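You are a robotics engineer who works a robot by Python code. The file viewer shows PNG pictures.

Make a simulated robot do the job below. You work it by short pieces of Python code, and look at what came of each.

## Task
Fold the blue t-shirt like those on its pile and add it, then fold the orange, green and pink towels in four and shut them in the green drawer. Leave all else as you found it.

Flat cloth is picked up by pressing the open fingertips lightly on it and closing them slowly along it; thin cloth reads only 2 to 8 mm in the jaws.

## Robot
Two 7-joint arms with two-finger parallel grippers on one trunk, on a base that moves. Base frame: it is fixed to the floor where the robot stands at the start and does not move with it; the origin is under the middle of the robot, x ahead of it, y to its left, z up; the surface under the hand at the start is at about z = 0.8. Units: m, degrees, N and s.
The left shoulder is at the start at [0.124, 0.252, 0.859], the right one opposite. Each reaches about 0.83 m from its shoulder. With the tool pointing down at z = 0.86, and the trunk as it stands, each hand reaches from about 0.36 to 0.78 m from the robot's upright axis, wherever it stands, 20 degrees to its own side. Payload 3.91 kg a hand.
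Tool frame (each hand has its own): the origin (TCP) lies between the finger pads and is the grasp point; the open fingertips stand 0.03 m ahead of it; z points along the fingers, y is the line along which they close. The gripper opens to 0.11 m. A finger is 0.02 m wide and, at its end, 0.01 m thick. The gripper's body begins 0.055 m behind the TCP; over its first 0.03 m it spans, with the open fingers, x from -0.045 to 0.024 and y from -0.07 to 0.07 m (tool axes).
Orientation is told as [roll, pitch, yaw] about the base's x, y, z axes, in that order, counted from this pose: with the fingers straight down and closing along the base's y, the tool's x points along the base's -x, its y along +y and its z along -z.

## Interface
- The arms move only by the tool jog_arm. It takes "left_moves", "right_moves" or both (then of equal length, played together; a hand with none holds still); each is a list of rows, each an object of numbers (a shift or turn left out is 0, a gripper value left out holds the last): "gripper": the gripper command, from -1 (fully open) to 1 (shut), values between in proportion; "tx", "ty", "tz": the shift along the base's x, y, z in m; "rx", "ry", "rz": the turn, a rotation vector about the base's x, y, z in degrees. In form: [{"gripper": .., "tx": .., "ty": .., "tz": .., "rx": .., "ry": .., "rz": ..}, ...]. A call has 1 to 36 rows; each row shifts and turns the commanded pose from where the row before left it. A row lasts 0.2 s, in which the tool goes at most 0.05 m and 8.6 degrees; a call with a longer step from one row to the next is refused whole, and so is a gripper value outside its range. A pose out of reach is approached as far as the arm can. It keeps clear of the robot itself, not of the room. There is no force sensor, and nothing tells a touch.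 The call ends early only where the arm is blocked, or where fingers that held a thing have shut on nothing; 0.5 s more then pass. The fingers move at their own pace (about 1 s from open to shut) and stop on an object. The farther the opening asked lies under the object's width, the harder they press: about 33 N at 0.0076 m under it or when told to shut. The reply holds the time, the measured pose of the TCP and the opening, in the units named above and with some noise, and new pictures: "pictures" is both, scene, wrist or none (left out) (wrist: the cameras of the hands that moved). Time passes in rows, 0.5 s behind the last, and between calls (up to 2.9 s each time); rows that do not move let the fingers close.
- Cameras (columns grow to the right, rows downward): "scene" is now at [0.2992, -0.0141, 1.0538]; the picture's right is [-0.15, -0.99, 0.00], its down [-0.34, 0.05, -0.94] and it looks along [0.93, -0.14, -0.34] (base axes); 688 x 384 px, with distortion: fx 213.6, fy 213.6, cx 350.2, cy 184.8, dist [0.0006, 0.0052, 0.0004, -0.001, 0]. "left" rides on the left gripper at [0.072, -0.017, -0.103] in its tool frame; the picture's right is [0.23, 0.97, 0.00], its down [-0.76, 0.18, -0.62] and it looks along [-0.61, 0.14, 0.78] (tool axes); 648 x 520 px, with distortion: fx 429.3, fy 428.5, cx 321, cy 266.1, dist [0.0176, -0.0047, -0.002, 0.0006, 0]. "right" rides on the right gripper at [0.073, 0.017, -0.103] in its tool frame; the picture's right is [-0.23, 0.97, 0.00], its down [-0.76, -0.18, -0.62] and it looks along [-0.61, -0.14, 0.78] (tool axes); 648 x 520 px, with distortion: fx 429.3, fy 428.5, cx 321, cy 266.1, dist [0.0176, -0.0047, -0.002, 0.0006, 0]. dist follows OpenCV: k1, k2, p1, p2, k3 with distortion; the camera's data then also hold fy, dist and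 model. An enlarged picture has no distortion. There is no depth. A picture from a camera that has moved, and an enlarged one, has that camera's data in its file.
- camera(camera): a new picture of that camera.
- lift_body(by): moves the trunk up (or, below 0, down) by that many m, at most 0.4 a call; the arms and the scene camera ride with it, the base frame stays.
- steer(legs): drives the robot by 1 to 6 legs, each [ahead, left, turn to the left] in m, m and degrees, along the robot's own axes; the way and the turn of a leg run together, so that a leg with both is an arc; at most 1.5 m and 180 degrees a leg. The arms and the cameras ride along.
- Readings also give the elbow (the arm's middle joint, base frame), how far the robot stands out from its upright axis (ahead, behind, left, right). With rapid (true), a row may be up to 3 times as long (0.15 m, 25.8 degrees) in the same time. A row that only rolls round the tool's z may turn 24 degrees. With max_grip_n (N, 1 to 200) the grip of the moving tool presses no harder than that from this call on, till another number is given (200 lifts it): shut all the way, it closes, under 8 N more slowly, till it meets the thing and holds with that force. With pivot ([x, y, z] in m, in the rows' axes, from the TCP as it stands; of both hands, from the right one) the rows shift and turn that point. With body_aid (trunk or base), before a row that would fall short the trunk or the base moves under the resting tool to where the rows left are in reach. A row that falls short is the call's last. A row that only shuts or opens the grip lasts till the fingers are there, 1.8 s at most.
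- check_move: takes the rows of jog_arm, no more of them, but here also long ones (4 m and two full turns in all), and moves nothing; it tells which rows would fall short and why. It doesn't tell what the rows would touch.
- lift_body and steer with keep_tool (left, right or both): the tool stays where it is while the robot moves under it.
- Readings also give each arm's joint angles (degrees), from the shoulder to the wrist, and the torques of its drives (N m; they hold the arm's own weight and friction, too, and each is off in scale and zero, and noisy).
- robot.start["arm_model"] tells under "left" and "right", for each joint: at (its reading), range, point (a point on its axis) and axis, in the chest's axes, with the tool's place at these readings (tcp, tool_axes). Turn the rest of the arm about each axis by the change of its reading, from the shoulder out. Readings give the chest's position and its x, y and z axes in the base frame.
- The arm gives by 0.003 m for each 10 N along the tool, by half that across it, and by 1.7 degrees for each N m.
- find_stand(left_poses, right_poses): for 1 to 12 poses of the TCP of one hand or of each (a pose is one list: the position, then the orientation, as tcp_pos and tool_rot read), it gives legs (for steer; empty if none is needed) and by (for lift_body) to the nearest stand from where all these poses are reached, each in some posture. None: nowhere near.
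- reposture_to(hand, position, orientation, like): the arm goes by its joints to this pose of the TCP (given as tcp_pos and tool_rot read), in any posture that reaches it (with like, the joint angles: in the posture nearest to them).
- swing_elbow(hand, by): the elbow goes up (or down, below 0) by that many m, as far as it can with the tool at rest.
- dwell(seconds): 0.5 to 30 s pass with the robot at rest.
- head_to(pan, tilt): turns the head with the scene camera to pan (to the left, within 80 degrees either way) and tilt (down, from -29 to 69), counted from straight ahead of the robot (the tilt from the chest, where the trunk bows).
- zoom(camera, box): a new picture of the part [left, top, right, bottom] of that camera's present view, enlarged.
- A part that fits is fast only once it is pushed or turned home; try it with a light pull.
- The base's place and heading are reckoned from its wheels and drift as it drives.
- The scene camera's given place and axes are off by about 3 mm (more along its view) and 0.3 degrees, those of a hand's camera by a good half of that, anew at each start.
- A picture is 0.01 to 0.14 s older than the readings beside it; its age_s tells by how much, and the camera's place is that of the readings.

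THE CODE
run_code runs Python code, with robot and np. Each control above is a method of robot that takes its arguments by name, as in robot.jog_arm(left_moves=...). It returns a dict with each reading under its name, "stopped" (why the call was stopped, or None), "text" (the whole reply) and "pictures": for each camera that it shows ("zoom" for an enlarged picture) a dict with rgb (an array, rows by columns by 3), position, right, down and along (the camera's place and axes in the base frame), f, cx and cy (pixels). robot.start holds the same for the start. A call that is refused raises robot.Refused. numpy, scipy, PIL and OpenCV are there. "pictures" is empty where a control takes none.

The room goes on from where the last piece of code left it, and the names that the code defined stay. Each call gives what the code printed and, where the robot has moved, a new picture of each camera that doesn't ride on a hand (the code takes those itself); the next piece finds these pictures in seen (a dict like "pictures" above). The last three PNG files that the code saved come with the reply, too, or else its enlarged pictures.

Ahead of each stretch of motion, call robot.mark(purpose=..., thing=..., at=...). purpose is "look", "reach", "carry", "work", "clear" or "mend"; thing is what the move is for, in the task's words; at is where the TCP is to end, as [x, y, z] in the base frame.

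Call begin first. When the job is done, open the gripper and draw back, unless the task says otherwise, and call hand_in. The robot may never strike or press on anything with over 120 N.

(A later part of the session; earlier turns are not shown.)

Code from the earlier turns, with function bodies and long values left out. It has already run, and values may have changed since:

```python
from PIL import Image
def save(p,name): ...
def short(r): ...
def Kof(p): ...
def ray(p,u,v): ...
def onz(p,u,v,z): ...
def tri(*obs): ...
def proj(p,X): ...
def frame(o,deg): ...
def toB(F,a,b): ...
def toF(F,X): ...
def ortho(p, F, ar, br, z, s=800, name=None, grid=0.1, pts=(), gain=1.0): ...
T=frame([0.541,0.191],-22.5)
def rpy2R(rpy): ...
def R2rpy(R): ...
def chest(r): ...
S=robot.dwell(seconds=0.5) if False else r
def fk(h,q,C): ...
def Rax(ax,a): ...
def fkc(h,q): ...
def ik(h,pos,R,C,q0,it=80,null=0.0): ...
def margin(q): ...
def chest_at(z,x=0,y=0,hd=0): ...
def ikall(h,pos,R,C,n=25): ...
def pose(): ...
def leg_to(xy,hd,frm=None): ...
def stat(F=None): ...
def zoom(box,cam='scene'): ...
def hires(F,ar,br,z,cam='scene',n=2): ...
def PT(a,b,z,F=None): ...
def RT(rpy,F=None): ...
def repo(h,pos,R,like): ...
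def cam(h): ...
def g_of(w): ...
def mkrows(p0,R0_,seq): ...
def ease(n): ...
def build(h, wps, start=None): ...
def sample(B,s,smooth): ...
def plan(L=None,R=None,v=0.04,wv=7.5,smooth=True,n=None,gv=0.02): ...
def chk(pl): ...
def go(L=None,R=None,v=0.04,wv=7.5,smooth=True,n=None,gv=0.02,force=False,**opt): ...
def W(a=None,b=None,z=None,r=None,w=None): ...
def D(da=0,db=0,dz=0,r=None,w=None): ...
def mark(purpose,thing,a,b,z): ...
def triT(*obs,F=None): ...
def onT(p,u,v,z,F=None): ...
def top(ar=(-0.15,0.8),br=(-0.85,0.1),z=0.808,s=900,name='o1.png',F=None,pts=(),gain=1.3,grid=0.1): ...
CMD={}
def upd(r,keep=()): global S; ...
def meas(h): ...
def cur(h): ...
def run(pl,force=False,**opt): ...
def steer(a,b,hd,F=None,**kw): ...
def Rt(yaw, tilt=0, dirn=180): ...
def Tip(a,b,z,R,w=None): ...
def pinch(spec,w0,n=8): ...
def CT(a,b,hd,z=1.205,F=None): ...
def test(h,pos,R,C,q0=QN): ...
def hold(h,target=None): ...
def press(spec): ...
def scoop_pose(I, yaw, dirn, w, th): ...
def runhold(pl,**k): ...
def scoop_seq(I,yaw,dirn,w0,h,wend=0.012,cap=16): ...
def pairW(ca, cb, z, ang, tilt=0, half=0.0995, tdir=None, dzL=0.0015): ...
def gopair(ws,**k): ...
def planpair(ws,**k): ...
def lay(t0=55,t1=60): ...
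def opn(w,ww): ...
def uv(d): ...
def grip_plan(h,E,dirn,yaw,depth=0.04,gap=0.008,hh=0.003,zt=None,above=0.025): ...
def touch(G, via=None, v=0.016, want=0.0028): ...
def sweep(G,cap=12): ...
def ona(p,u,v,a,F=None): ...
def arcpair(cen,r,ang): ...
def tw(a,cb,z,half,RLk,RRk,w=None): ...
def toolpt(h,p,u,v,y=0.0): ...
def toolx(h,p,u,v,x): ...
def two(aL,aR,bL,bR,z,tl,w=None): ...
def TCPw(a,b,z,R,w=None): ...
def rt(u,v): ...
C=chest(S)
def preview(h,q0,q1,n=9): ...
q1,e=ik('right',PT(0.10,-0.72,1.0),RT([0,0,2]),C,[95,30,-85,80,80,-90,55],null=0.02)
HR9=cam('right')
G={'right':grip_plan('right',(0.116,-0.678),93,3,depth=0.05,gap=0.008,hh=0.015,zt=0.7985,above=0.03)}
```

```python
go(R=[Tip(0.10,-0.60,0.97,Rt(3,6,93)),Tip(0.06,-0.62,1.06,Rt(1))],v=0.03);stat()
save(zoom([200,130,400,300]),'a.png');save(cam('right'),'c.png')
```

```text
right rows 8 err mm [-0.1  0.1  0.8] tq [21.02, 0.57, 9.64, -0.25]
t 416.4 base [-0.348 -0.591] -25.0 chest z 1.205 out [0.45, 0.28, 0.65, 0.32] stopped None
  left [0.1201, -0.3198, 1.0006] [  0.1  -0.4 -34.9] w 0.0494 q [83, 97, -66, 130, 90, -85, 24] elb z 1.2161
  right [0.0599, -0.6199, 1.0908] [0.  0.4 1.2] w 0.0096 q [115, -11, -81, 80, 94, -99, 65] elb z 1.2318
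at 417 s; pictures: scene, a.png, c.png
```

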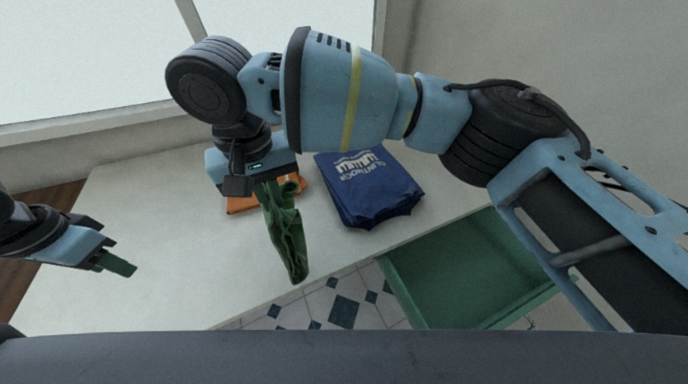

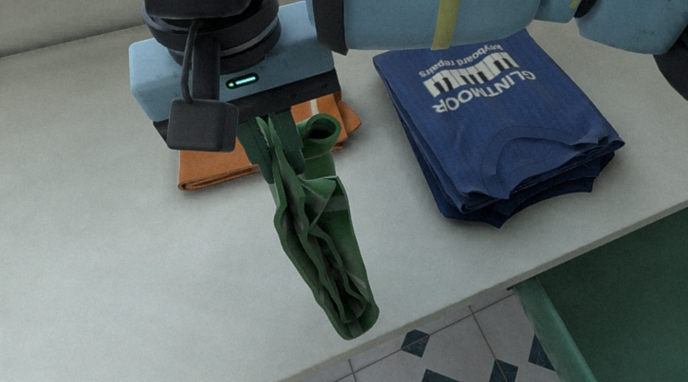

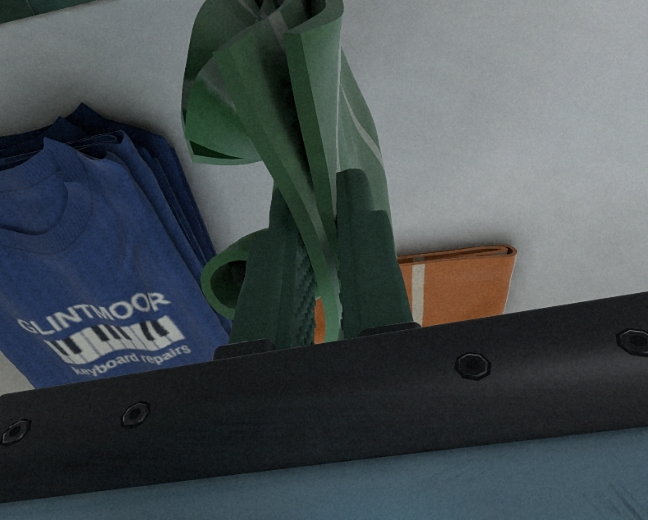

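```python
ad=-0.125
A=[Tip(-0.06,-0.76,1.07,Rt(0)),Tip(ad,-1.0,1.05,Rt(0,6,-90)),Tip(ad,-1.21,0.98,Rt(0,12,-90)),Tip(ad,-1.245,0.885,Rt(0,14,-90))]
B=[Tip(ad,-1.225,0.84,Rt(0,18,-90)),Tip(ad,-1.15,0.775,Rt(0,26,-90)),Tip(ad,-1.09,0.715,Rt(0,33,-90)),Tip(ad,-1.06,0.68,Rt(0,36,-90))]
print(chk(plan(R=A+B)))
go(R=A,v=0.035);upd(robot.dwell(seconds=1));stat()
save(zoom([360,170,600,330]),'a.png');save(cam('right'),'c.png')
```

```text
every row is in reach
right rows 23 err mm [ 0.3  0.1 -1.2] tq [16.77, 2.06, 10.54, 0.8]
t 426.3 base [-0.348 -0.591] -25.0 chest z 1.2041 out [0.52, 0.28, 0.65, 0.62] stopped None
  left [0.1201, -0.32, 1.0003] [  0.1  -0.3 -34.9] w 0.0494 q [83, 97, -66, 130, 90, -85, 24] elb z 1.215
  right [-0.1247, -1.2375, 0.9126] [-14.1   0.1  -0.2] w 0.0096 q [93, 71, -86, 96, 69, -80, 4] elb z 1.1602
at 426 s; pictures: scene, a.png, c.png
```

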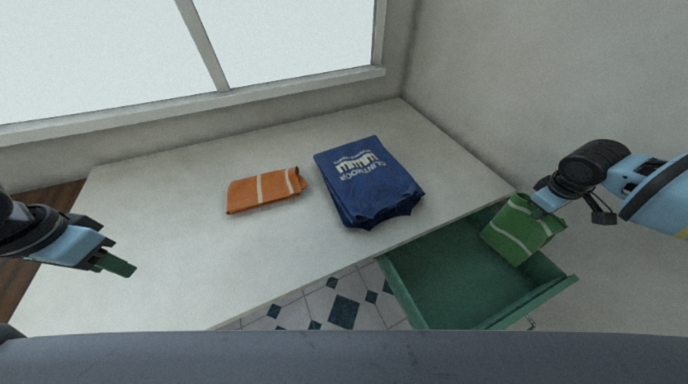

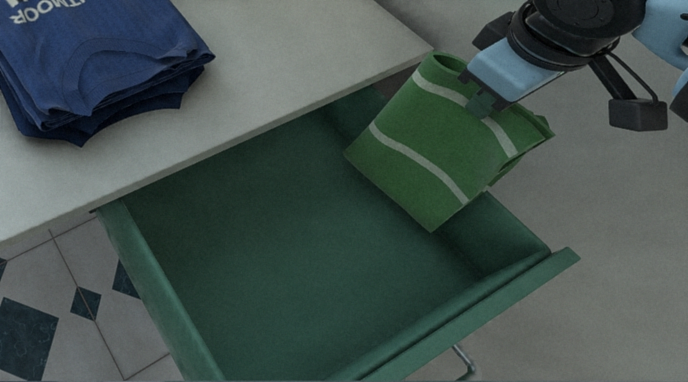

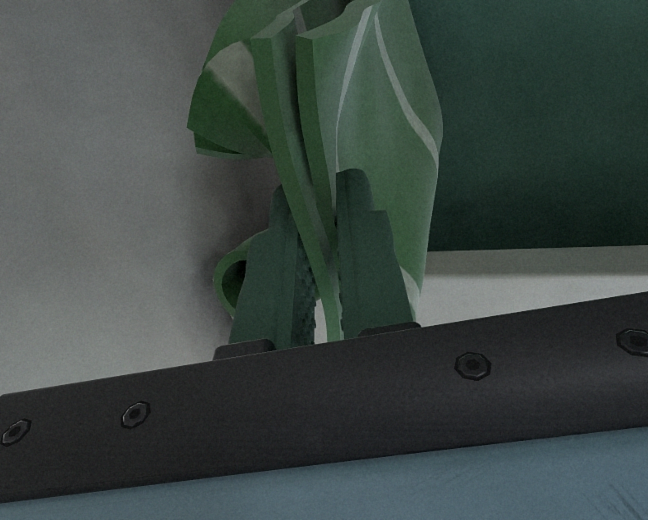

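```python
B=[Tip(ad,-1.24,0.845,Rt(0,18,-90)),Tip(ad,-1.165,0.785,Rt(0,26,-90)),Tip(ad,-1.095,0.72,Rt(0,33,-90)),Tip(ad,-1.058,0.685,Rt(0,38,-90))]
go(R=B,v=0.025);stat()
Zd5=zoom([360,170,600,330]);save(Zd5,'a.png');HR9=cam('right');save(HR9,'c.png')
```

```text
right rows 13 err mm [0.2 0.1 0.6] tq [16.61, 2.28, 6.79, 4.08]
t 429.3 base [-0.348 -0.591] -25.0 chest z 1.2039 out [0.43, 0.28, 0.65, 0.53] stopped None
  left [0.1201, -0.3201, 1.0004] [  0.1  -0.4 -35. ] w 0.0494 q [83, 97, -66, 130, 90, -85, 24] elb z 1.215
  right [-0.1248, -1.0394, 0.7092] [-38.   -0.2   0.3] w 0.0096 q [71, 42, -103, 101, 25, -91, 54] elb z 1.0229
at 429 s; pictures: scene, a.png, c.png
```

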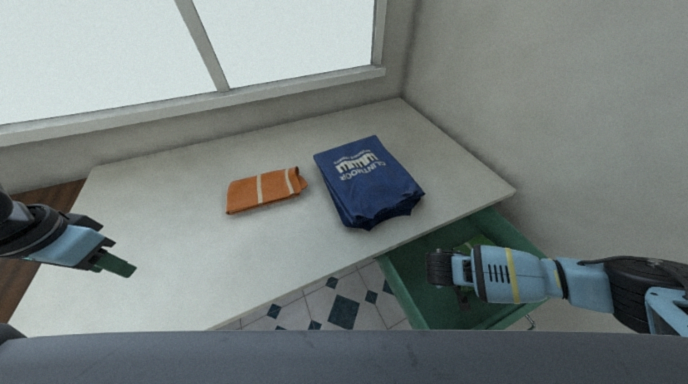

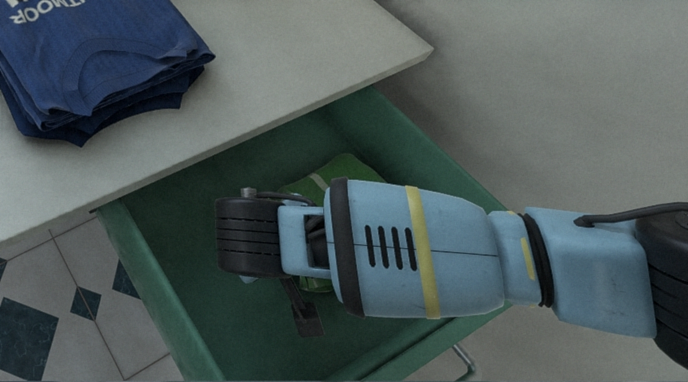

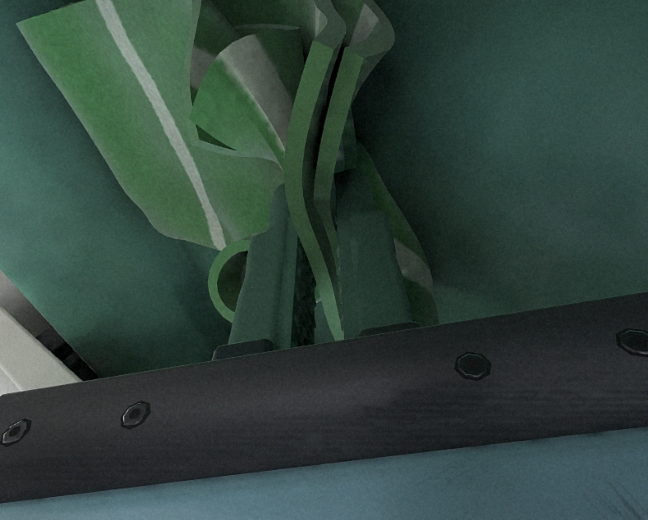

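```python
print(onT(HR9,17,22,0.665),onT(HR9,160,235,0.665))
go(R=[Tip(ad,-1.045,0.68,Rt(0,35,-90))],v=0.012)
mark('clear','green towel',-0.125,-0.98,0.83)
go(R=[Tip(ad,-1.045,0.684,Rt(0,30,-90),0.04),Tip(ad,-1.02,0.682,Rt(0,16,-90),0.05),Tip(ad,-0.972,0.68,Rt(0,4,-90),0.05),Tip(ad,-0.975,0.80,Rt(0,10,-90),0.05)],v=0.022,gv=0.012);stat()
Zd5=zoom([360,170,600,330]);save(Zd5,'a.png');HR9=cam('right');save(HR9,'c.png')
```

```text
[-0.19  -1.291] [-0.04  -1.262]
right rows 2 err mm [-0.4 -0.   0.3] tq [15.66, 2.54, 6.67, 4.94]
right rows 14 err mm [-0.7 -0.  -0.4] tq [16.04, 1.91, 8.35, 3.69]
t 433.6 base [-0.348 -0.591] -25.0 chest z 1.2026 out [0.41, 0.28, 0.66, 0.57] stopped None
  left [0.1203, -0.3199, 1.0002] [  0.1  -0.3 -35. ] w 0.0494 q [83, 97, -66, 130, 90, -85, 24] elb z 1.214
  right [-0.1257, -0.9698, 0.8291] [-9.7 -0.1  0.2] w 0.0501 q [81, 54, -92, 124, 55, -86, 49] elb z 1.087
at 434 s; pictures: scene, a.png, c.png
```

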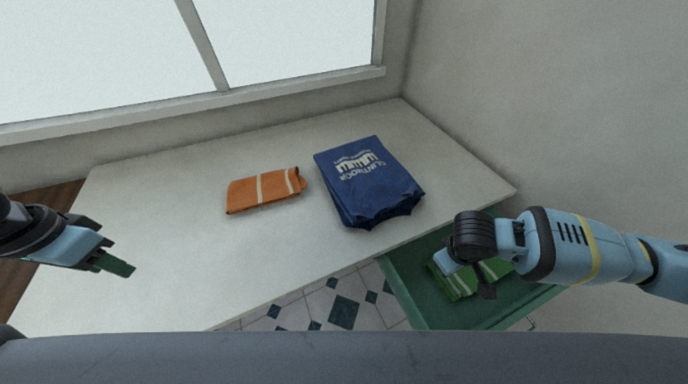

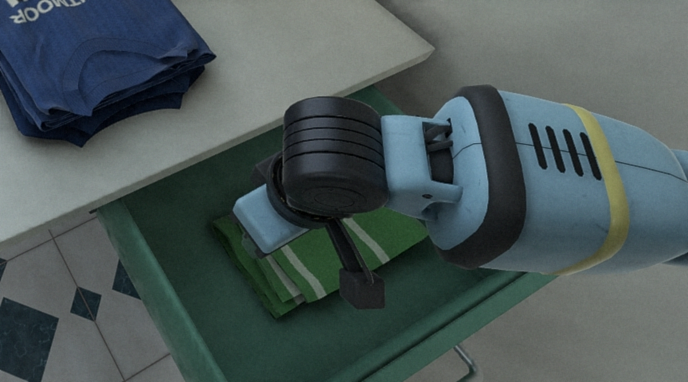

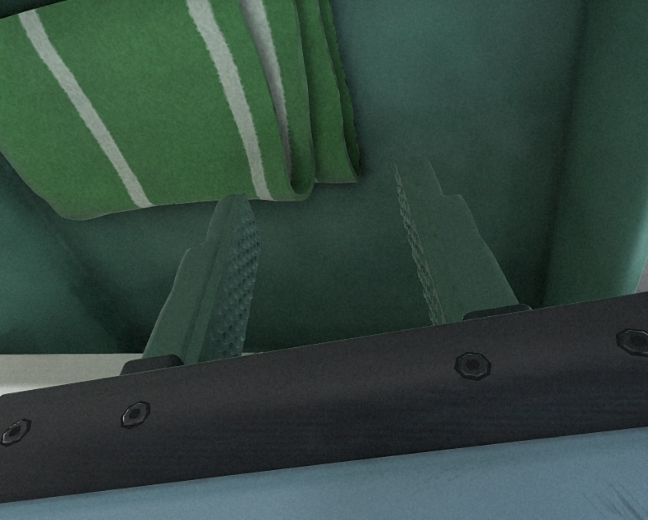

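```python
_=ortho([HR9],T,(-0.26,0.02),(-1.3,-0.9),0.665,s=2000,name='a.png',gain=1.8,grid=0.02)
_=ortho([Zd5],T,(-0.26,0.02),(-1.3,-0.9),0.665,s=2000,name='b.png',gain=1.8,grid=0.02)
```

```text
at 434 s; pictures: a.png, b.png
```

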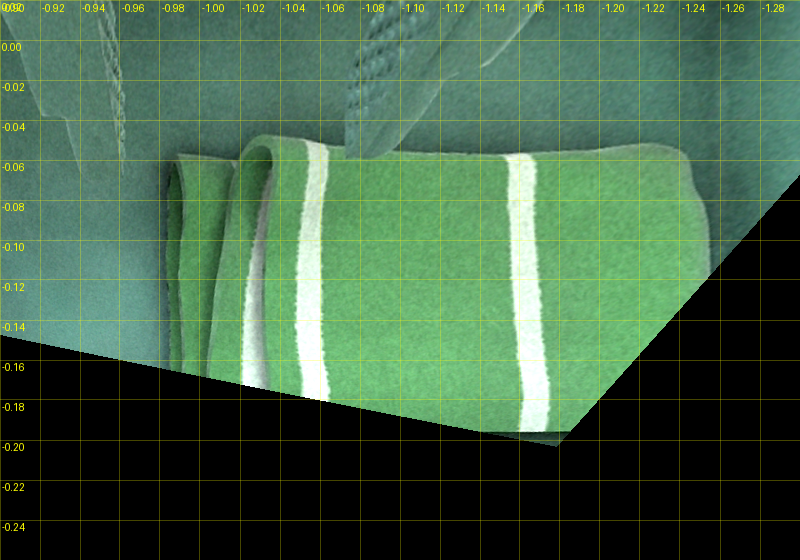

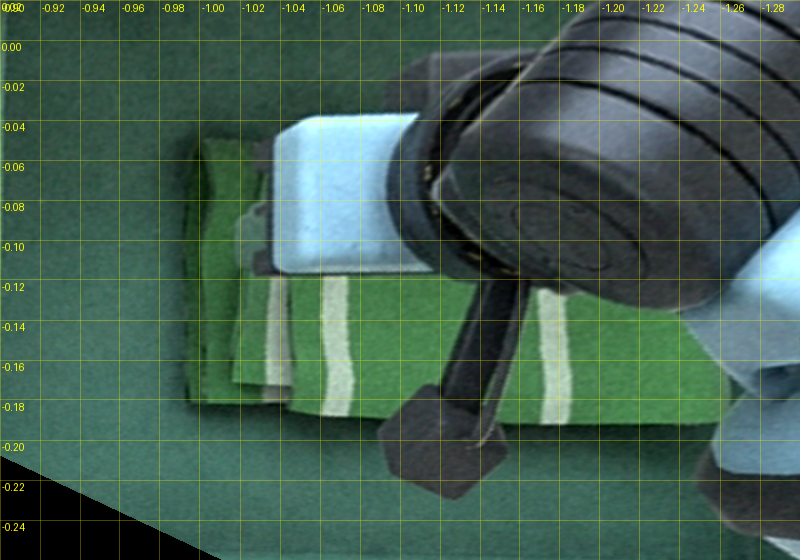

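```python
mark('mend','green towel',-0.125,-1.04,0.70)
G={'right':grip_plan('right',(-0.128,-1.004),-90,0,depth=0.056,gap=0.006,hh=0.0045,zt=0.652+0.0105+0.004,above=0.03)}
go(R=[G['right']['pre']],v=0.03);HR9=cam('right');save(HR9,'a.png')
runhold(plan(R=[G['right']['on']],v=0.012))
e=S['right_tcp_pos'][2]-CMD['right'][0][2]
while e<0.001 and G['right']['I'][2]>0.645:
    press({'right':-0.003});G['right']['I'][2]-=0.003;e=S['right_tcp_pos'][2]-CMD['right'][0][2]
print(G['right']['I'],e);save(cam('right'),'b.png')
```

```text
right rows 5 err mm [ 0.8 -0.1 -0.3] tq [14.91, 3.01, 7.32, 3.66]
right rows 4 err mm [-0.1 -0.2 -0. ] tq [15.38, 3.52, 7.27, 4.09]
right rows 2 err mm [-0.1 -0.4  0.9] tq [14.81, 2.8, 7.14, 3.35]
right rows 2 err mm [-0.1 -0.5  0.3] tq [14.76, 2.92, 6.77, 3.59]
right rows 2 err mm [-0.1 -0.4  1.2] tq [14.2, 2.98, 6.16, 3.57]
[-0.128 -1.06   0.659] 0.0011961510824914923
at 438 s; pictures: scene, a.png, b.png
```

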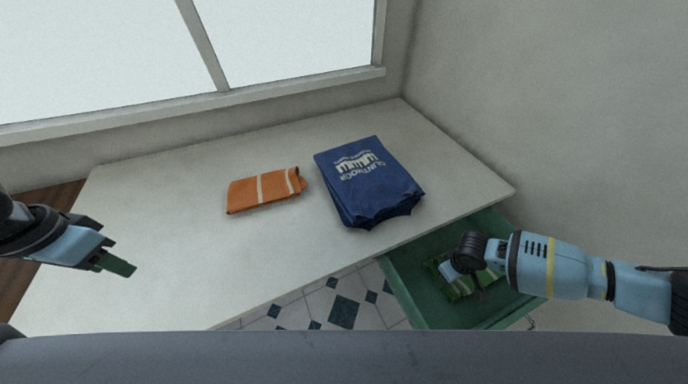

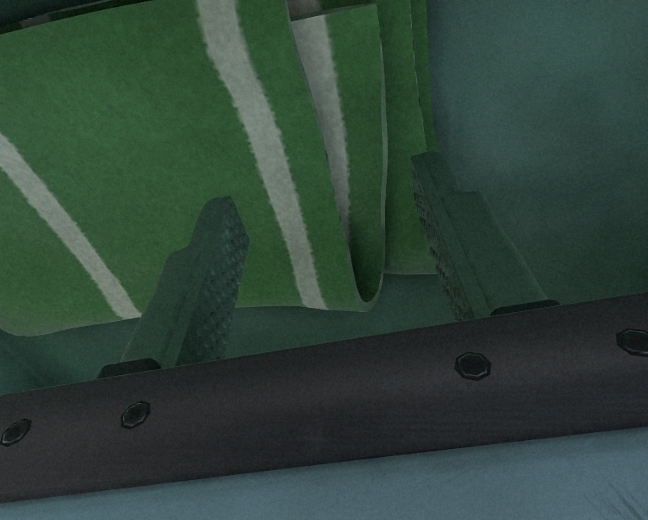

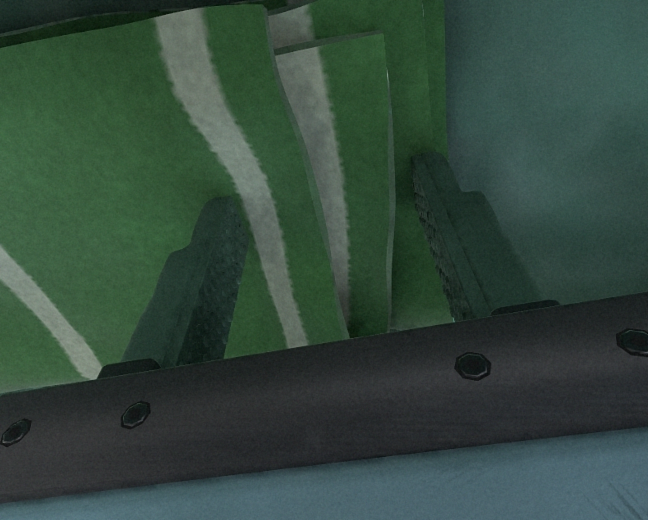

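```python
G['right']['hh']=0.003;G['right']['I'][2]-=0.0005
sweep(G,cap=8);print(S['right_grip_width']);save(cam('right'),'a.png')
go(R=[Tip(-0.128,-1.066,0.72,Rt(0,6,-90))],v=0.02);stat();HR9=cam('right');save(HR9,'b.png');save(zoom([400,220,560,320]),'c.png')
```

```text
right rows 12 err mm [-0.1  0.1  1.3] tq [15.04, 3.23, 6.44, 2.6]
0.0075
right rows 5 err mm [-0.2 -0.  -0.1] tq [15.24, 3.63, 8.07, 3.11]
t 442.4 base [-0.348 -0.591] -25.0 chest z 1.2043 out [0.45, 0.28, 0.65, 0.59] stopped None
  left [0.1202, -0.3199, 1.0003] [  0.1  -0.3 -34.9] w 0.0494 q [83, 97, -66, 130, 90, -85, 24] elb z 1.2151
  right [-0.1282, -1.0629, 0.7497] [-6.   0.3  0.1] w 0.0072 q [76, 58, -93, 104, 57, -68, 30] elb z 1.0832
at 443 s; pictures: scene, a.png, b.png, c.png
```

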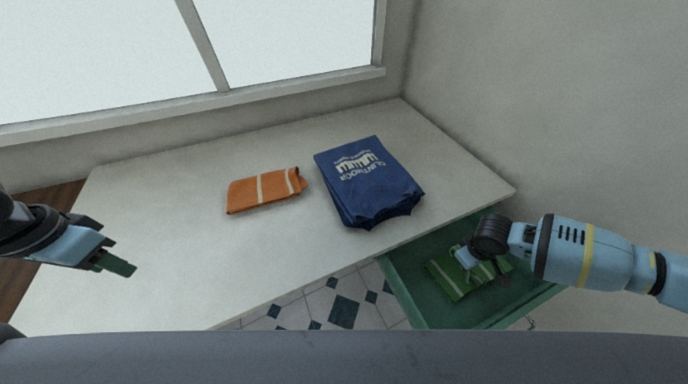

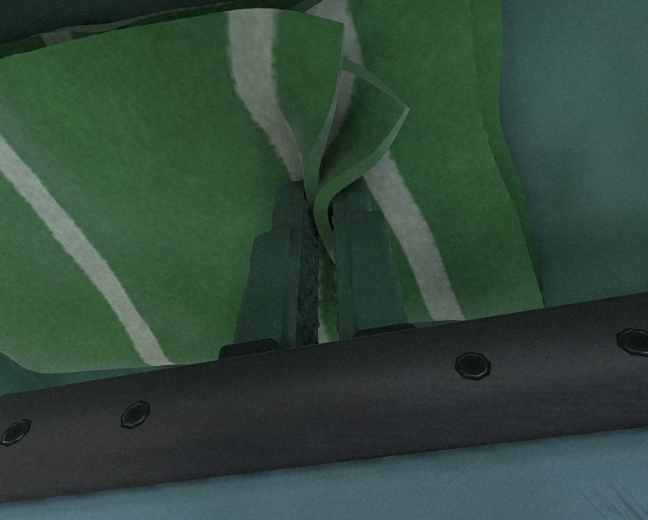

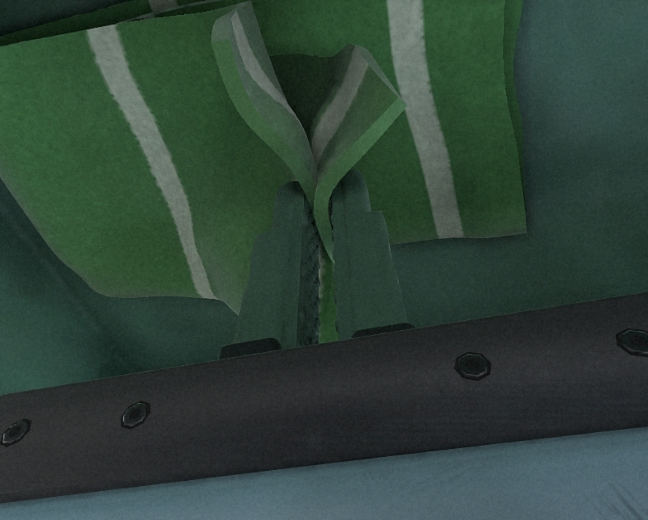

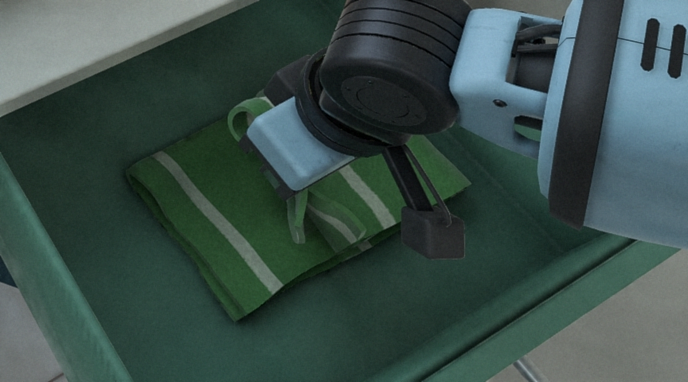

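```python
zz=zoom([400,220,560,320]);e0=onT(zz,237,320,0.65);f0=onT(zz,471,184,0.657);print(e0,f0,np.linalg.norm(e0-f0))
go(R=[Tip(-0.128,-1.09,0.765,Rt(0,4,-90)),Tip(-0.128,-1.105,0.795,Rt(0,2,-90))],v=0.018);stat()
HR9=cam('right');save(HR9,'b.png');zz=zoom([400,220,560,320]);save(zz,'c.png')
```

```text
[-0.185 -1.005] [-0.19  -1.263] 0.2583523369354339
right rows 6 err mm [ 0.  -0.8  0.6] tq [15.65, 2.89, 9.05, 2.33]
t 444.1 base [-0.348 -0.591] -25.0 chest z 1.2043 out [0.47, 0.28, 0.65, 0.62] stopped None
  left [0.1202, -0.3199, 1.0003] [  0.1  -0.3 -34.9] w 0.0494 q [83, 97, -66, 130, 90, -85, 24] elb z 1.2151
  right [-0.128, -1.1048, 0.8256] [-1.8 -0.1 -0.3] w 0.0072 q [81, 66, -87, 107, 70, -72, 18] elb z 1.1217
at 444 s; pictures: scene, b.png, c.png
```

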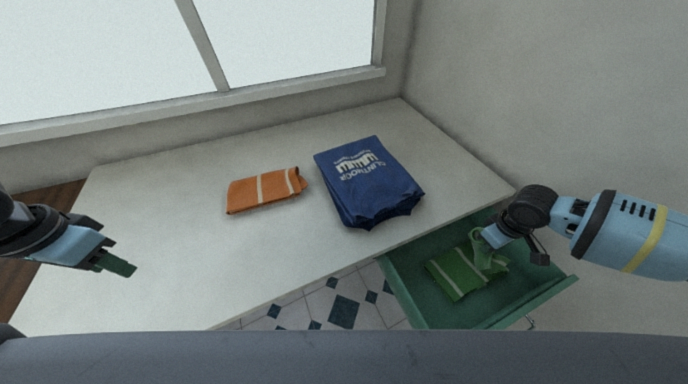

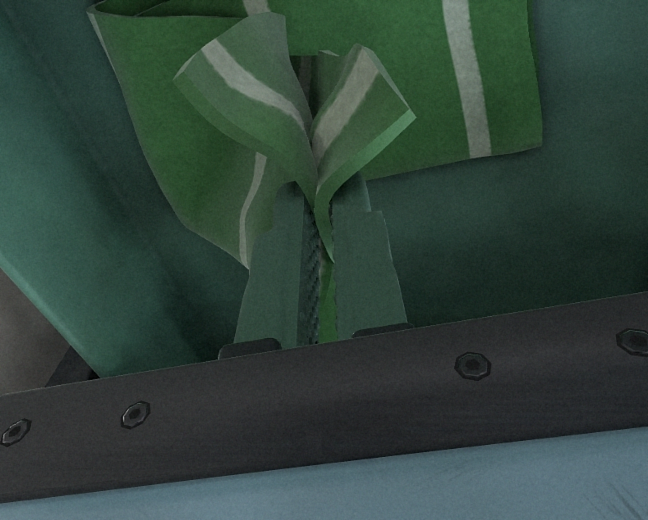

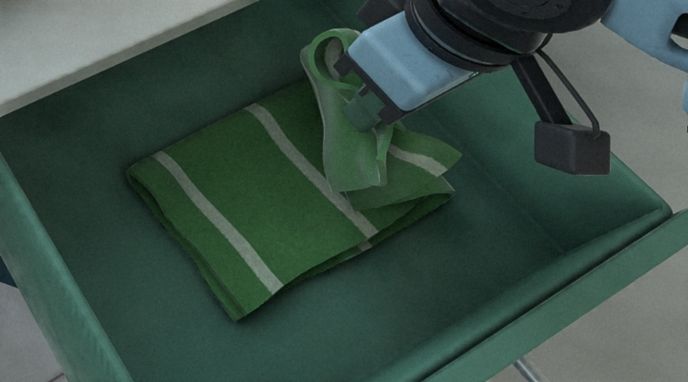

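```python
f1=onT(zz,455,191,0.657);sh=f1[1]-f0[1];print(f1,sh,'hand cam:',onT(HR9,87,12,0.657),onT(HR9,542,147,0.648))
be=-1.06+2*sh-0.003;print(be)
go(R=[Tip(-0.128,-1.066,0.735,Rt(0,14,-90)),Tip(-0.128,be-0.002,0.677,Rt(0,28,-90))],v=0.02);stat()
HR9=cam('right');save(HR9,'b.png');zz=zoom([400,220,560,320]);save(zz,'c.png')
```

```text
[-0.188 -1.245] 0.017999999999999794 hand cam: [-0.191 -1.229] [-0.051 -0.976]
-1.0270000000000004
right rows 9 err mm [-0.1  1.  -0.2] tq [15.78, 2.42, 6.92, 4.87]
t 446.7 base [-0.348 -0.591] -25.0 chest z 1.2038 out [0.42, 0.28, 0.65, 0.53] stopped None
  left [0.1202, -0.32, 1.0004] [  0.1  -0.4 -34.9] w 0.0494 q [83, 97, -66, 130, 90, -85, 24] elb z 1.2151
  right [-0.1281, -1.0139, 0.7033] [-27.9  -0.1   0. ] w 0.0068 q [70, 44, -99, 104, 30, -85, 52] elb z 1.0241
at 447 s; pictures: scene, b.png, c.png
```

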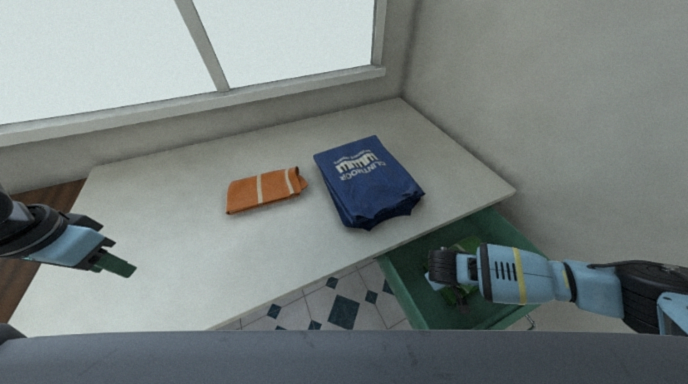

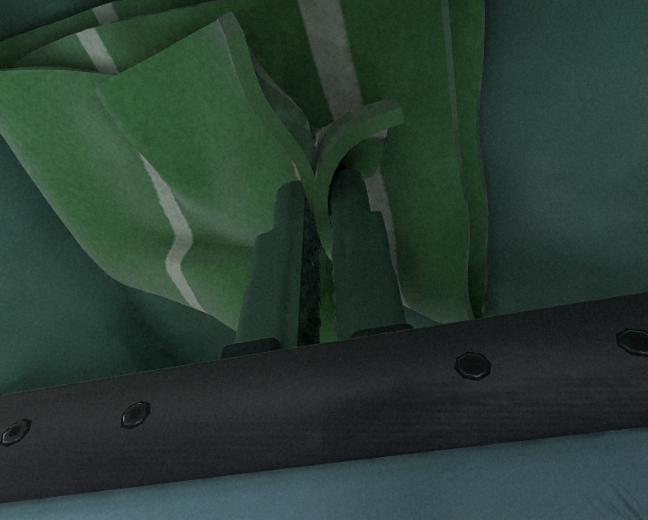

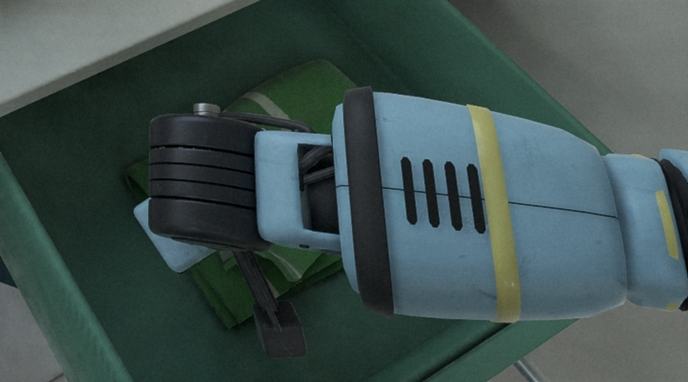

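```python
mark('clear','green towel',-0.13,-1.0,0.83)
go(R=[Tip(-0.128,-1.029,0.679,Rt(0,24,-90),0.04),Tip(-0.132,-1.005,0.675,Rt(0,12,-90),0.05),Tip(-0.135,-0.962,0.672,Rt(0,3,-90),0.045),Tip(-0.14,-0.965,0.72,Rt(0,5,-90),0.045),Tip(-0.16,-1.04,0.82,Rt(0,5,-90),0.04)],v=0.024,gv=0.012);stat()
HR9=cam('right');save(HR9,'b.png');zz=zoom([400,220,560,320]);save(zz,'c.png')
_=ortho([HR9],T,(-0.26,0.02),(-1.3,-0.9),0.66,s=2000,name='a.png',gain=1.8,grid=0.02)
```

```text
right rows 15 err mm [-0.2  0.2  0.3] tq [13.56, 2.72, 8.23, 3.4]
t 450.2 base [-0.348 -0.591] -25.0 chest z 1.2033 out [0.41, 0.28, 0.65, 0.62] stopped None
  left [0.1202, -0.3199, 1.0002] [  0.1  -0.3 -34.9] w 0.0494 q [83, 97, -66, 130, 90, -85, 24] elb z 1.214
  right [-0.1602, -1.0372, 0.8502] [-5.2  0.2  0. ] w 0.0417 q [81, 68, -87, 124, 63, -79, 34] elb z 1.1238
at 450 s; pictures: scene, b.png, c.png, a.png
```

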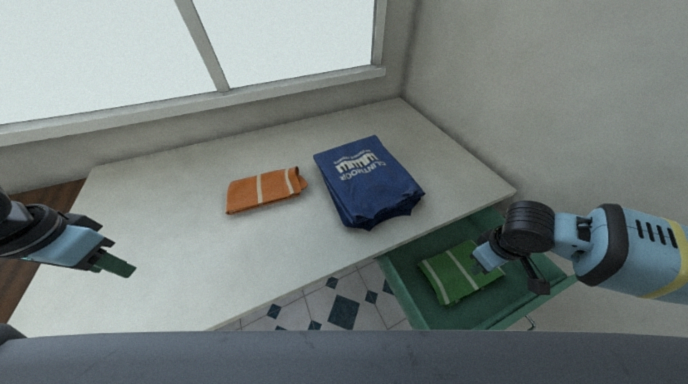

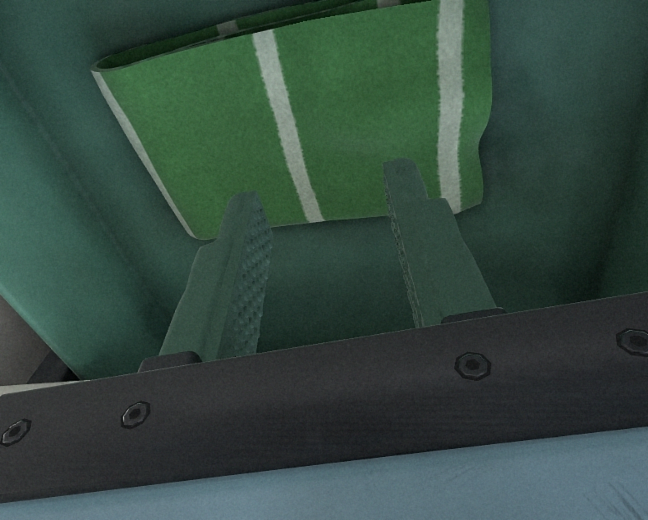

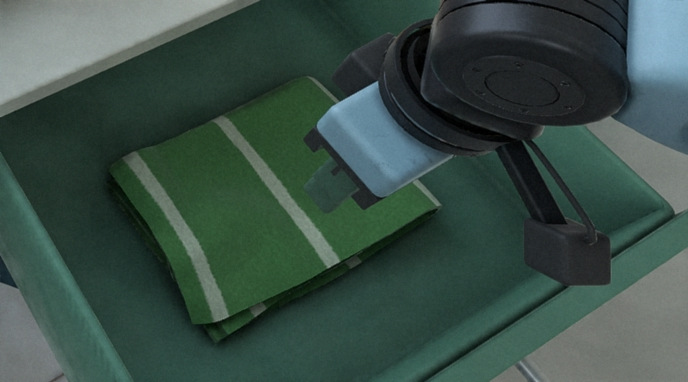

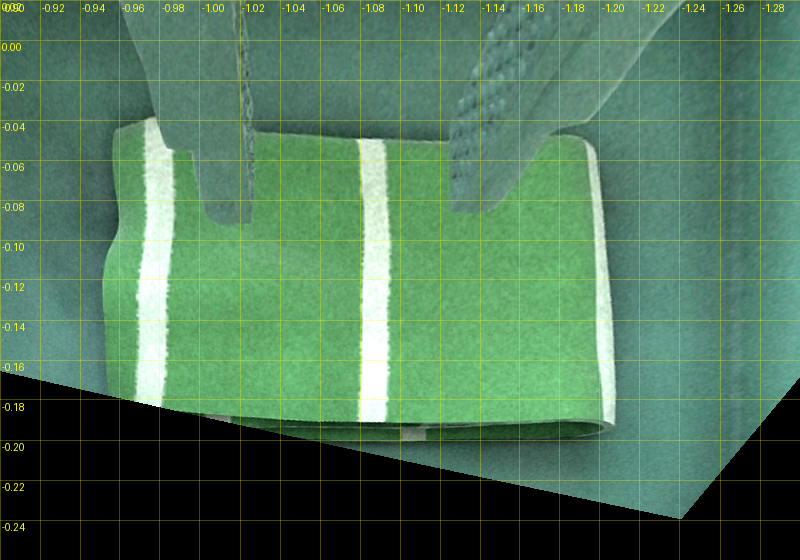

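```python
print(onT(zz,193,323,0.667),onT(zz,214,342,0.649),onT(zz,441,208,0.657))
save(zoom([412,248,492,312]),'a.png')
```

```text
[-0.172 -0.964] [-0.188 -0.978] [-0.193 -1.221]
at 450 s; pictures: a.png
```

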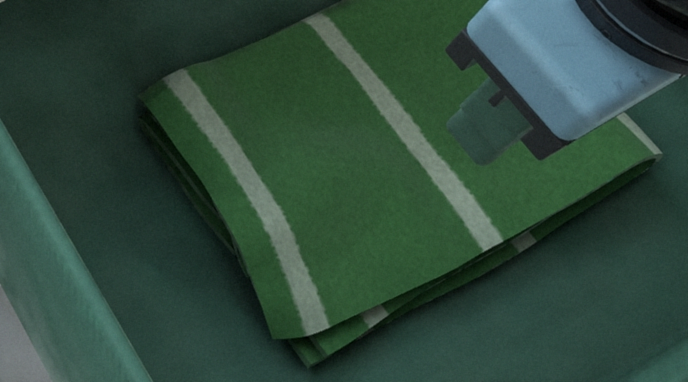

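```python
ims=[np.asarray(zoom([412,255,472,310])['rgb']).astype(float) for _ in range(4)]
m=np.mean(ims,0);m=np.clip((m/255)**0.7*255*1.7,0,255).astype(np.uint8)
Image.fromarray(m[:, 120:520]).resize((1000,955),Image.BICUBIC).save('a.png')
```

```text
at 450 s; pictures: a.png
```

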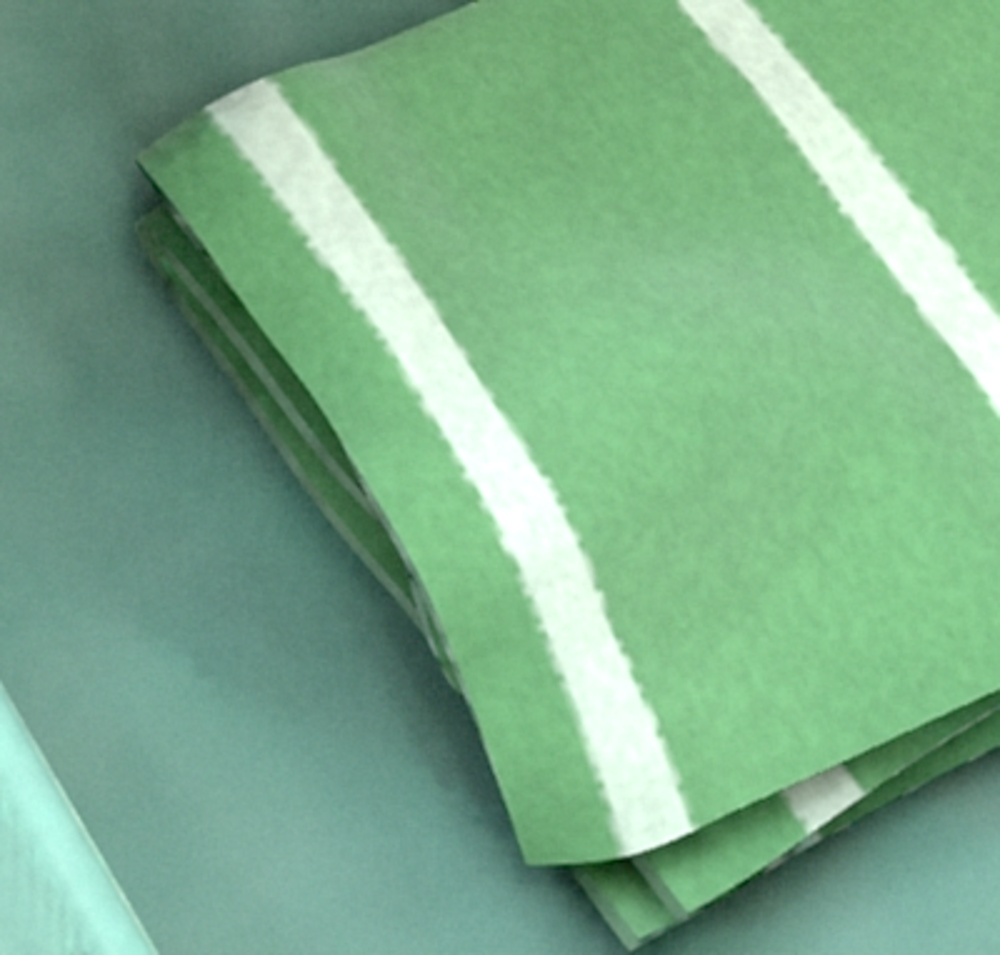

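```python
mark('reach','orange towel',0.372,-0.475,0.90)
go(R=[W(-0.12,-1.0,0.96,[0,0,-10]),W(0.02,-0.92,1.0,[0,0,-25],0.058)],L=[W(0.11,-0.38,1.0),W(0.12,-0.46,1.0)],v=0.04)
steer(-0.20,-0.37,0);stat()
ps=top(ar=(0.2,0.55),br=(-0.8,-0.35),z=0.815,name='o2.png',s=1600,grid=0.05)
pl=plan(R=[W(0.372,-0.478,0.90,[0,0,-5],0.058)],v=0.04);print(chk(pl))
```

```text
left rows 9 err mm [ 0.3 -0.3  0.2] tq [11.13, 3.44, 6.03, 0.89]
right rows 9 err mm [ 0.6 -0.6 -0.3] tq [21.69, 0.42, 9.89, 1.91]
t 455.4 base [-0.199 -0.367] -0.4 chest z 1.2043 out [0.53, 0.28, 0.63, 0.49] stopped None
  left [0.172, -0.0581, 1.0003] [ -0.   -0.2 -10.2] w 0.0494 q [88, 70, -67, 129, 86, -97, 48] elb z 1.1559
  right [0.2761, -0.5173, 0.9994] [-0.  -0.1  0. ] w 0.0567 q [99, 34, -78, 104, 83, -98, 67] elb z 1.1499
every row is in reach
at 455 s; pictures: scene, o2.png
```

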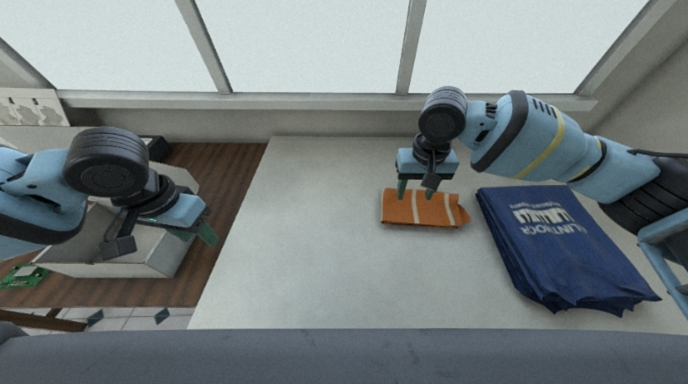

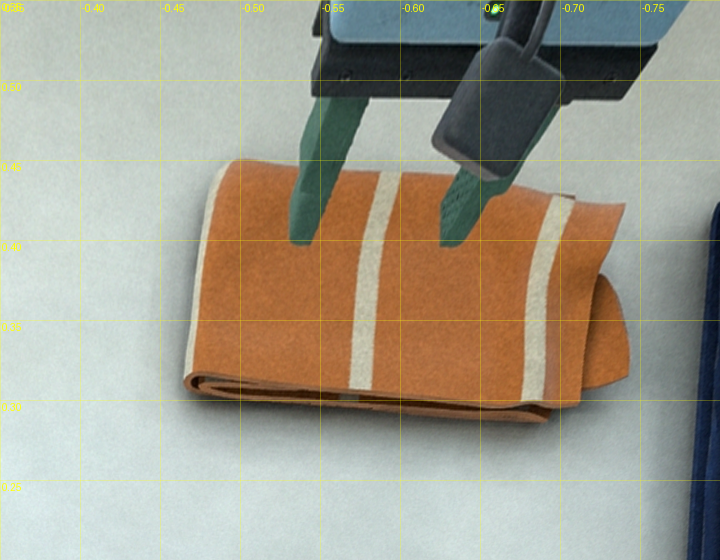

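```python
stat()
p=cam('scene'); save(p,'s.png')
top((0.0,0.6),(-0.3,-0.9),0.81,1400,'o.png',0.05)
import inspect
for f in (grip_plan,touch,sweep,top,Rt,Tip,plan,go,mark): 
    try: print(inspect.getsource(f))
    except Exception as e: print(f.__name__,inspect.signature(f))
```

```text
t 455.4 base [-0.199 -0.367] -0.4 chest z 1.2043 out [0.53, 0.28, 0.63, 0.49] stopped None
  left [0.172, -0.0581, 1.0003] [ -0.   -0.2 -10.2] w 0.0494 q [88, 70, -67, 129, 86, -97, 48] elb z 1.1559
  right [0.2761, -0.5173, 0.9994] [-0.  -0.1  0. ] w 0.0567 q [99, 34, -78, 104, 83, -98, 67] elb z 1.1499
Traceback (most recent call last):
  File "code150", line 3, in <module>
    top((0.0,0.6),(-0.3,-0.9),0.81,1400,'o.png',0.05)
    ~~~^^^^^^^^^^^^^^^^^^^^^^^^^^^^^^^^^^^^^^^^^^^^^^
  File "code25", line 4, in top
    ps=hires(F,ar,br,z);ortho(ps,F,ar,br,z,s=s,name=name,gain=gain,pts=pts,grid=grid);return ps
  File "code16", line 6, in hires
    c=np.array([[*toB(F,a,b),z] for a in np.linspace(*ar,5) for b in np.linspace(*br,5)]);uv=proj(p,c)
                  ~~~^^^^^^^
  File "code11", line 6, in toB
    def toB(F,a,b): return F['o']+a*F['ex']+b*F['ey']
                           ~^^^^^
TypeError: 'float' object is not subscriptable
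at 455 s; pictures: s.png
```

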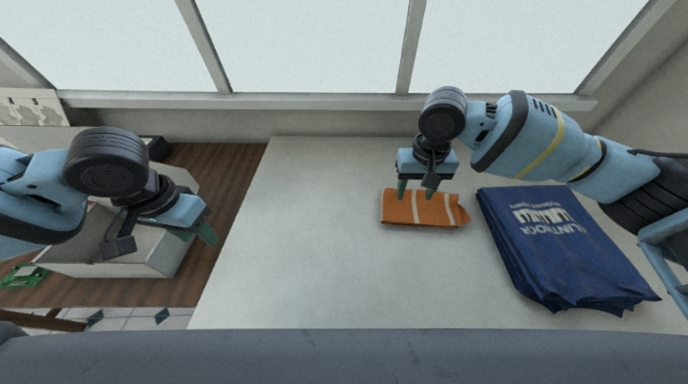

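```python
import inspect
ps=top((0.2,0.55),(-0.85,-0.35),0.815,1800,'o.png',grid=0.05)
p=zoom([370,160,490,240]);save(p,'z.png')
```

```text
at 455 s; pictures: o.png, z.png
```

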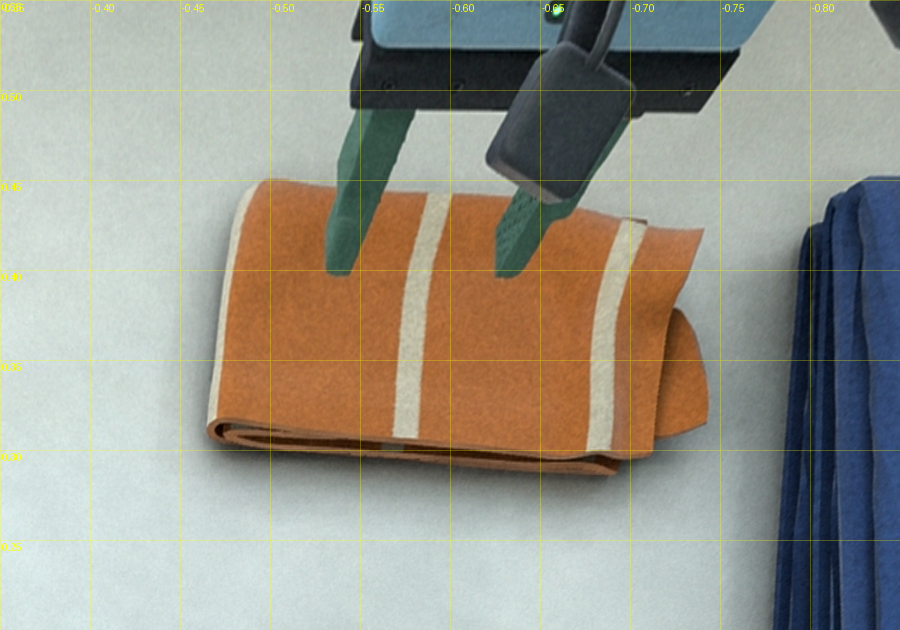

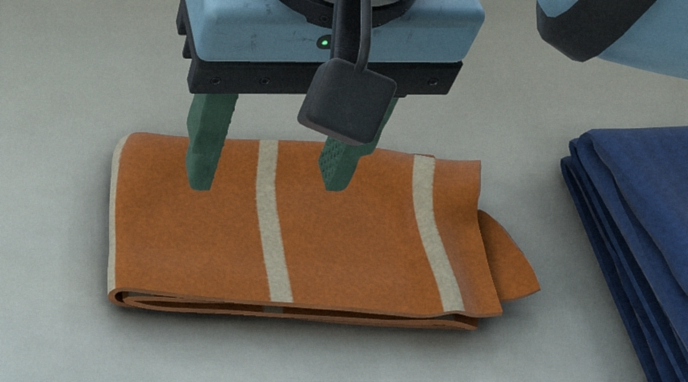

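```python
p=cam('right');save(p,'r.png')
ps=hires(T,(0.25,0.5),(-0.8,-0.42),0.815,cam='right');ortho(ps,T,(0.22,0.52),(-0.82,-0.42),0.815,s=2000,name='o.png',grid=0.05,gain=1.2)
```

```text
at 455 s; pictures: r.png, o.png
```

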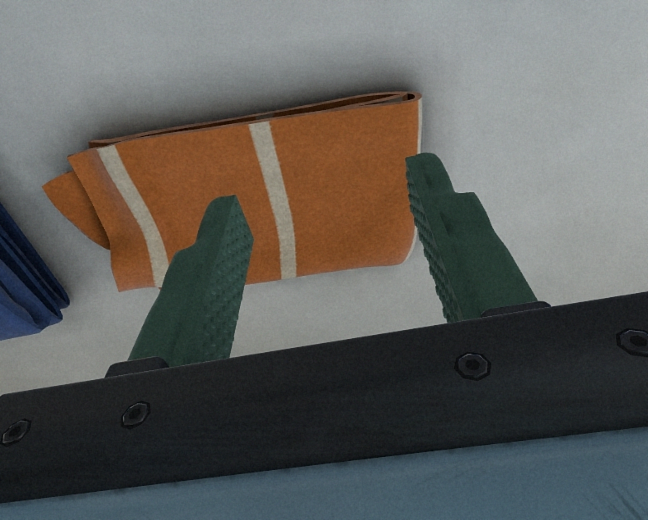

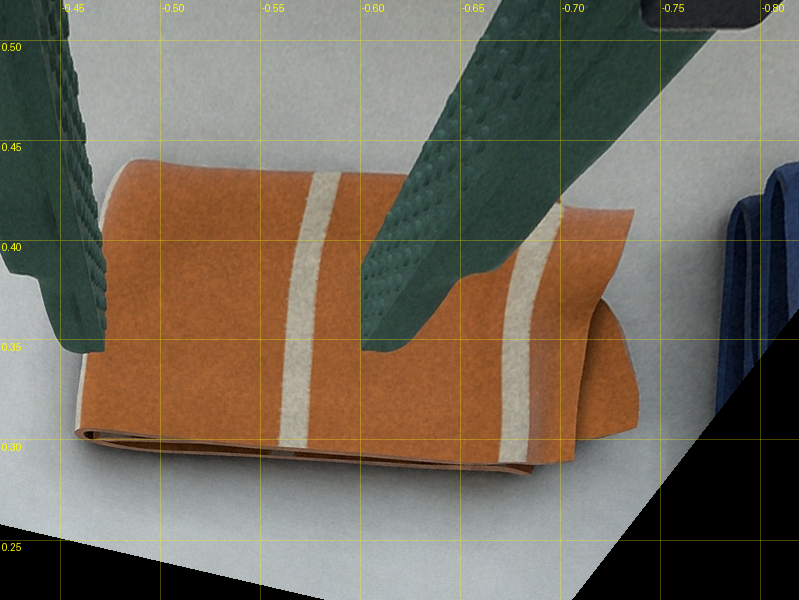

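```python
G={'right':grip_plan('right',(0.368,-0.463),-95,-5,depth=0.05,gap=0.009,hh=0.015,zt=0.7985)}
g=G['right'];print(g['pre'],g['on'])
mark('reach','orange towel',*g['on']['p'])
go(R=[W(0.345,-0.485,0.915,[0,0,-4],0.059),g['pre']],v=0.035)
p=cam('right');save(p,'r.png')
stat()
```

```text
{'p': (np.float64(0.3667202253749421), np.float64(-0.4776278909001601), np.float64(0.8583694925921439)), 'r': array([[-0.887,  0.451, -0.1  ],
       [ 0.462,  0.866, -0.193],
       [-0.   , -0.217, -0.976]]), 'w': 0.059000000000000004} {'p': (np.float64(0.3667202253749421), np.float64(-0.4776278909001601), np.float64(0.8333694925921439)), 'r': array([[-0.887,  0.451, -0.1  ],
       [ 0.462,  0.866, -0.193],
       [-0.   , -0.217, -0.976]]), 'w': 0.059000000000000004}
right rows 7 err mm [ 0.2  1.  -0.2] tq [26.46, -0.4, 8.35, 2.34]
t 457.1 base [-0.198 -0.367] -0.4 chest z 1.2046 out [0.63, 0.28, 0.63, 0.36] stopped None
  left [0.1724, -0.0565, 0.9997] [ -0.   -0.2 -10.2] w 0.0494 q [88, 70, -67, 129, 86, -96, 48] elb z 1.1571
  right [0.3669, -0.4767, 0.8582] [-12.4   0.2  -4.9] w 0.0597 q [93, 11, -89, 62, 70, -91, 58] elb z 1.102
at 457 s; pictures: scene, r.png
```

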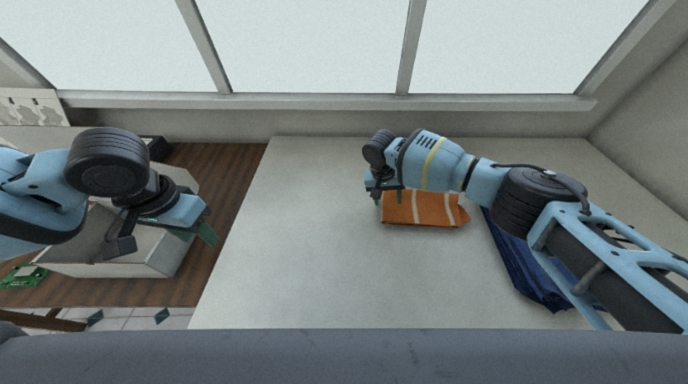

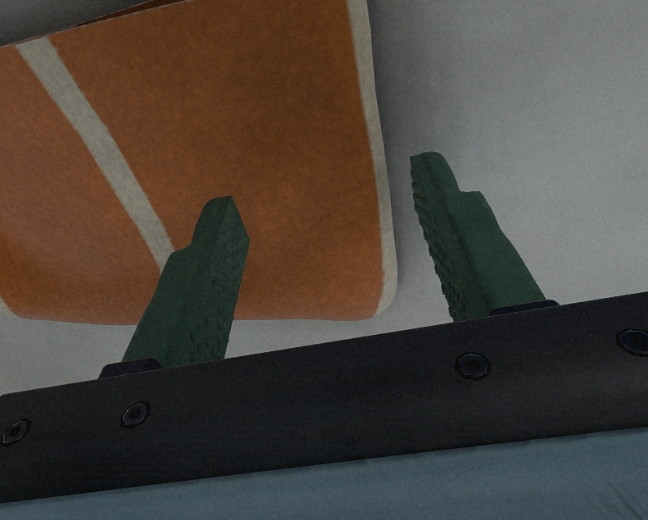

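```python
print([onT(p,u,v,0.808) for u,v in ((370,40),(385,180),(397,270))])
print(touch(G))
p=cam('right');save(p,'r0.png')
sweep(G,cap=25)
stat()
p=cam('right');save(p,'r.png')
p=zoom([350,150,490,240]);save(p,'z.png')
```

```text
[array([ 0.327, -0.459]), array([ 0.376, -0.465]), array([ 0.421, -0.469])]
right rows 2 err mm [0.4 0.4 3.6] tq [20.43, -0.85, 5.69, 2.27]
{'right': np.float64(0.0036)}
right rows 11 err mm [-0.3  1.2  3.6] tq [22.45, -0.36, 5.59, 1.01]
t 460.5 base [-0.198 -0.367] -0.4 chest z 1.2047 out [0.63, 0.28, 0.63, 0.32] stopped None
  left [0.1718, -0.0565, 0.9998] [ -0.   -0.2 -10.2] w 0.0494 q [88, 70, -67, 129, 86, -96, 48] elb z 1.1571
  right [0.3652, -0.4899, 0.8371] [-25.4  -0.4  -4.8] w 0.0143 q [92, 5, -94, 54, 64, -96, 57] elb z 1.094
at 461 s; pictures: scene, r0.png, r.png, z.png
```

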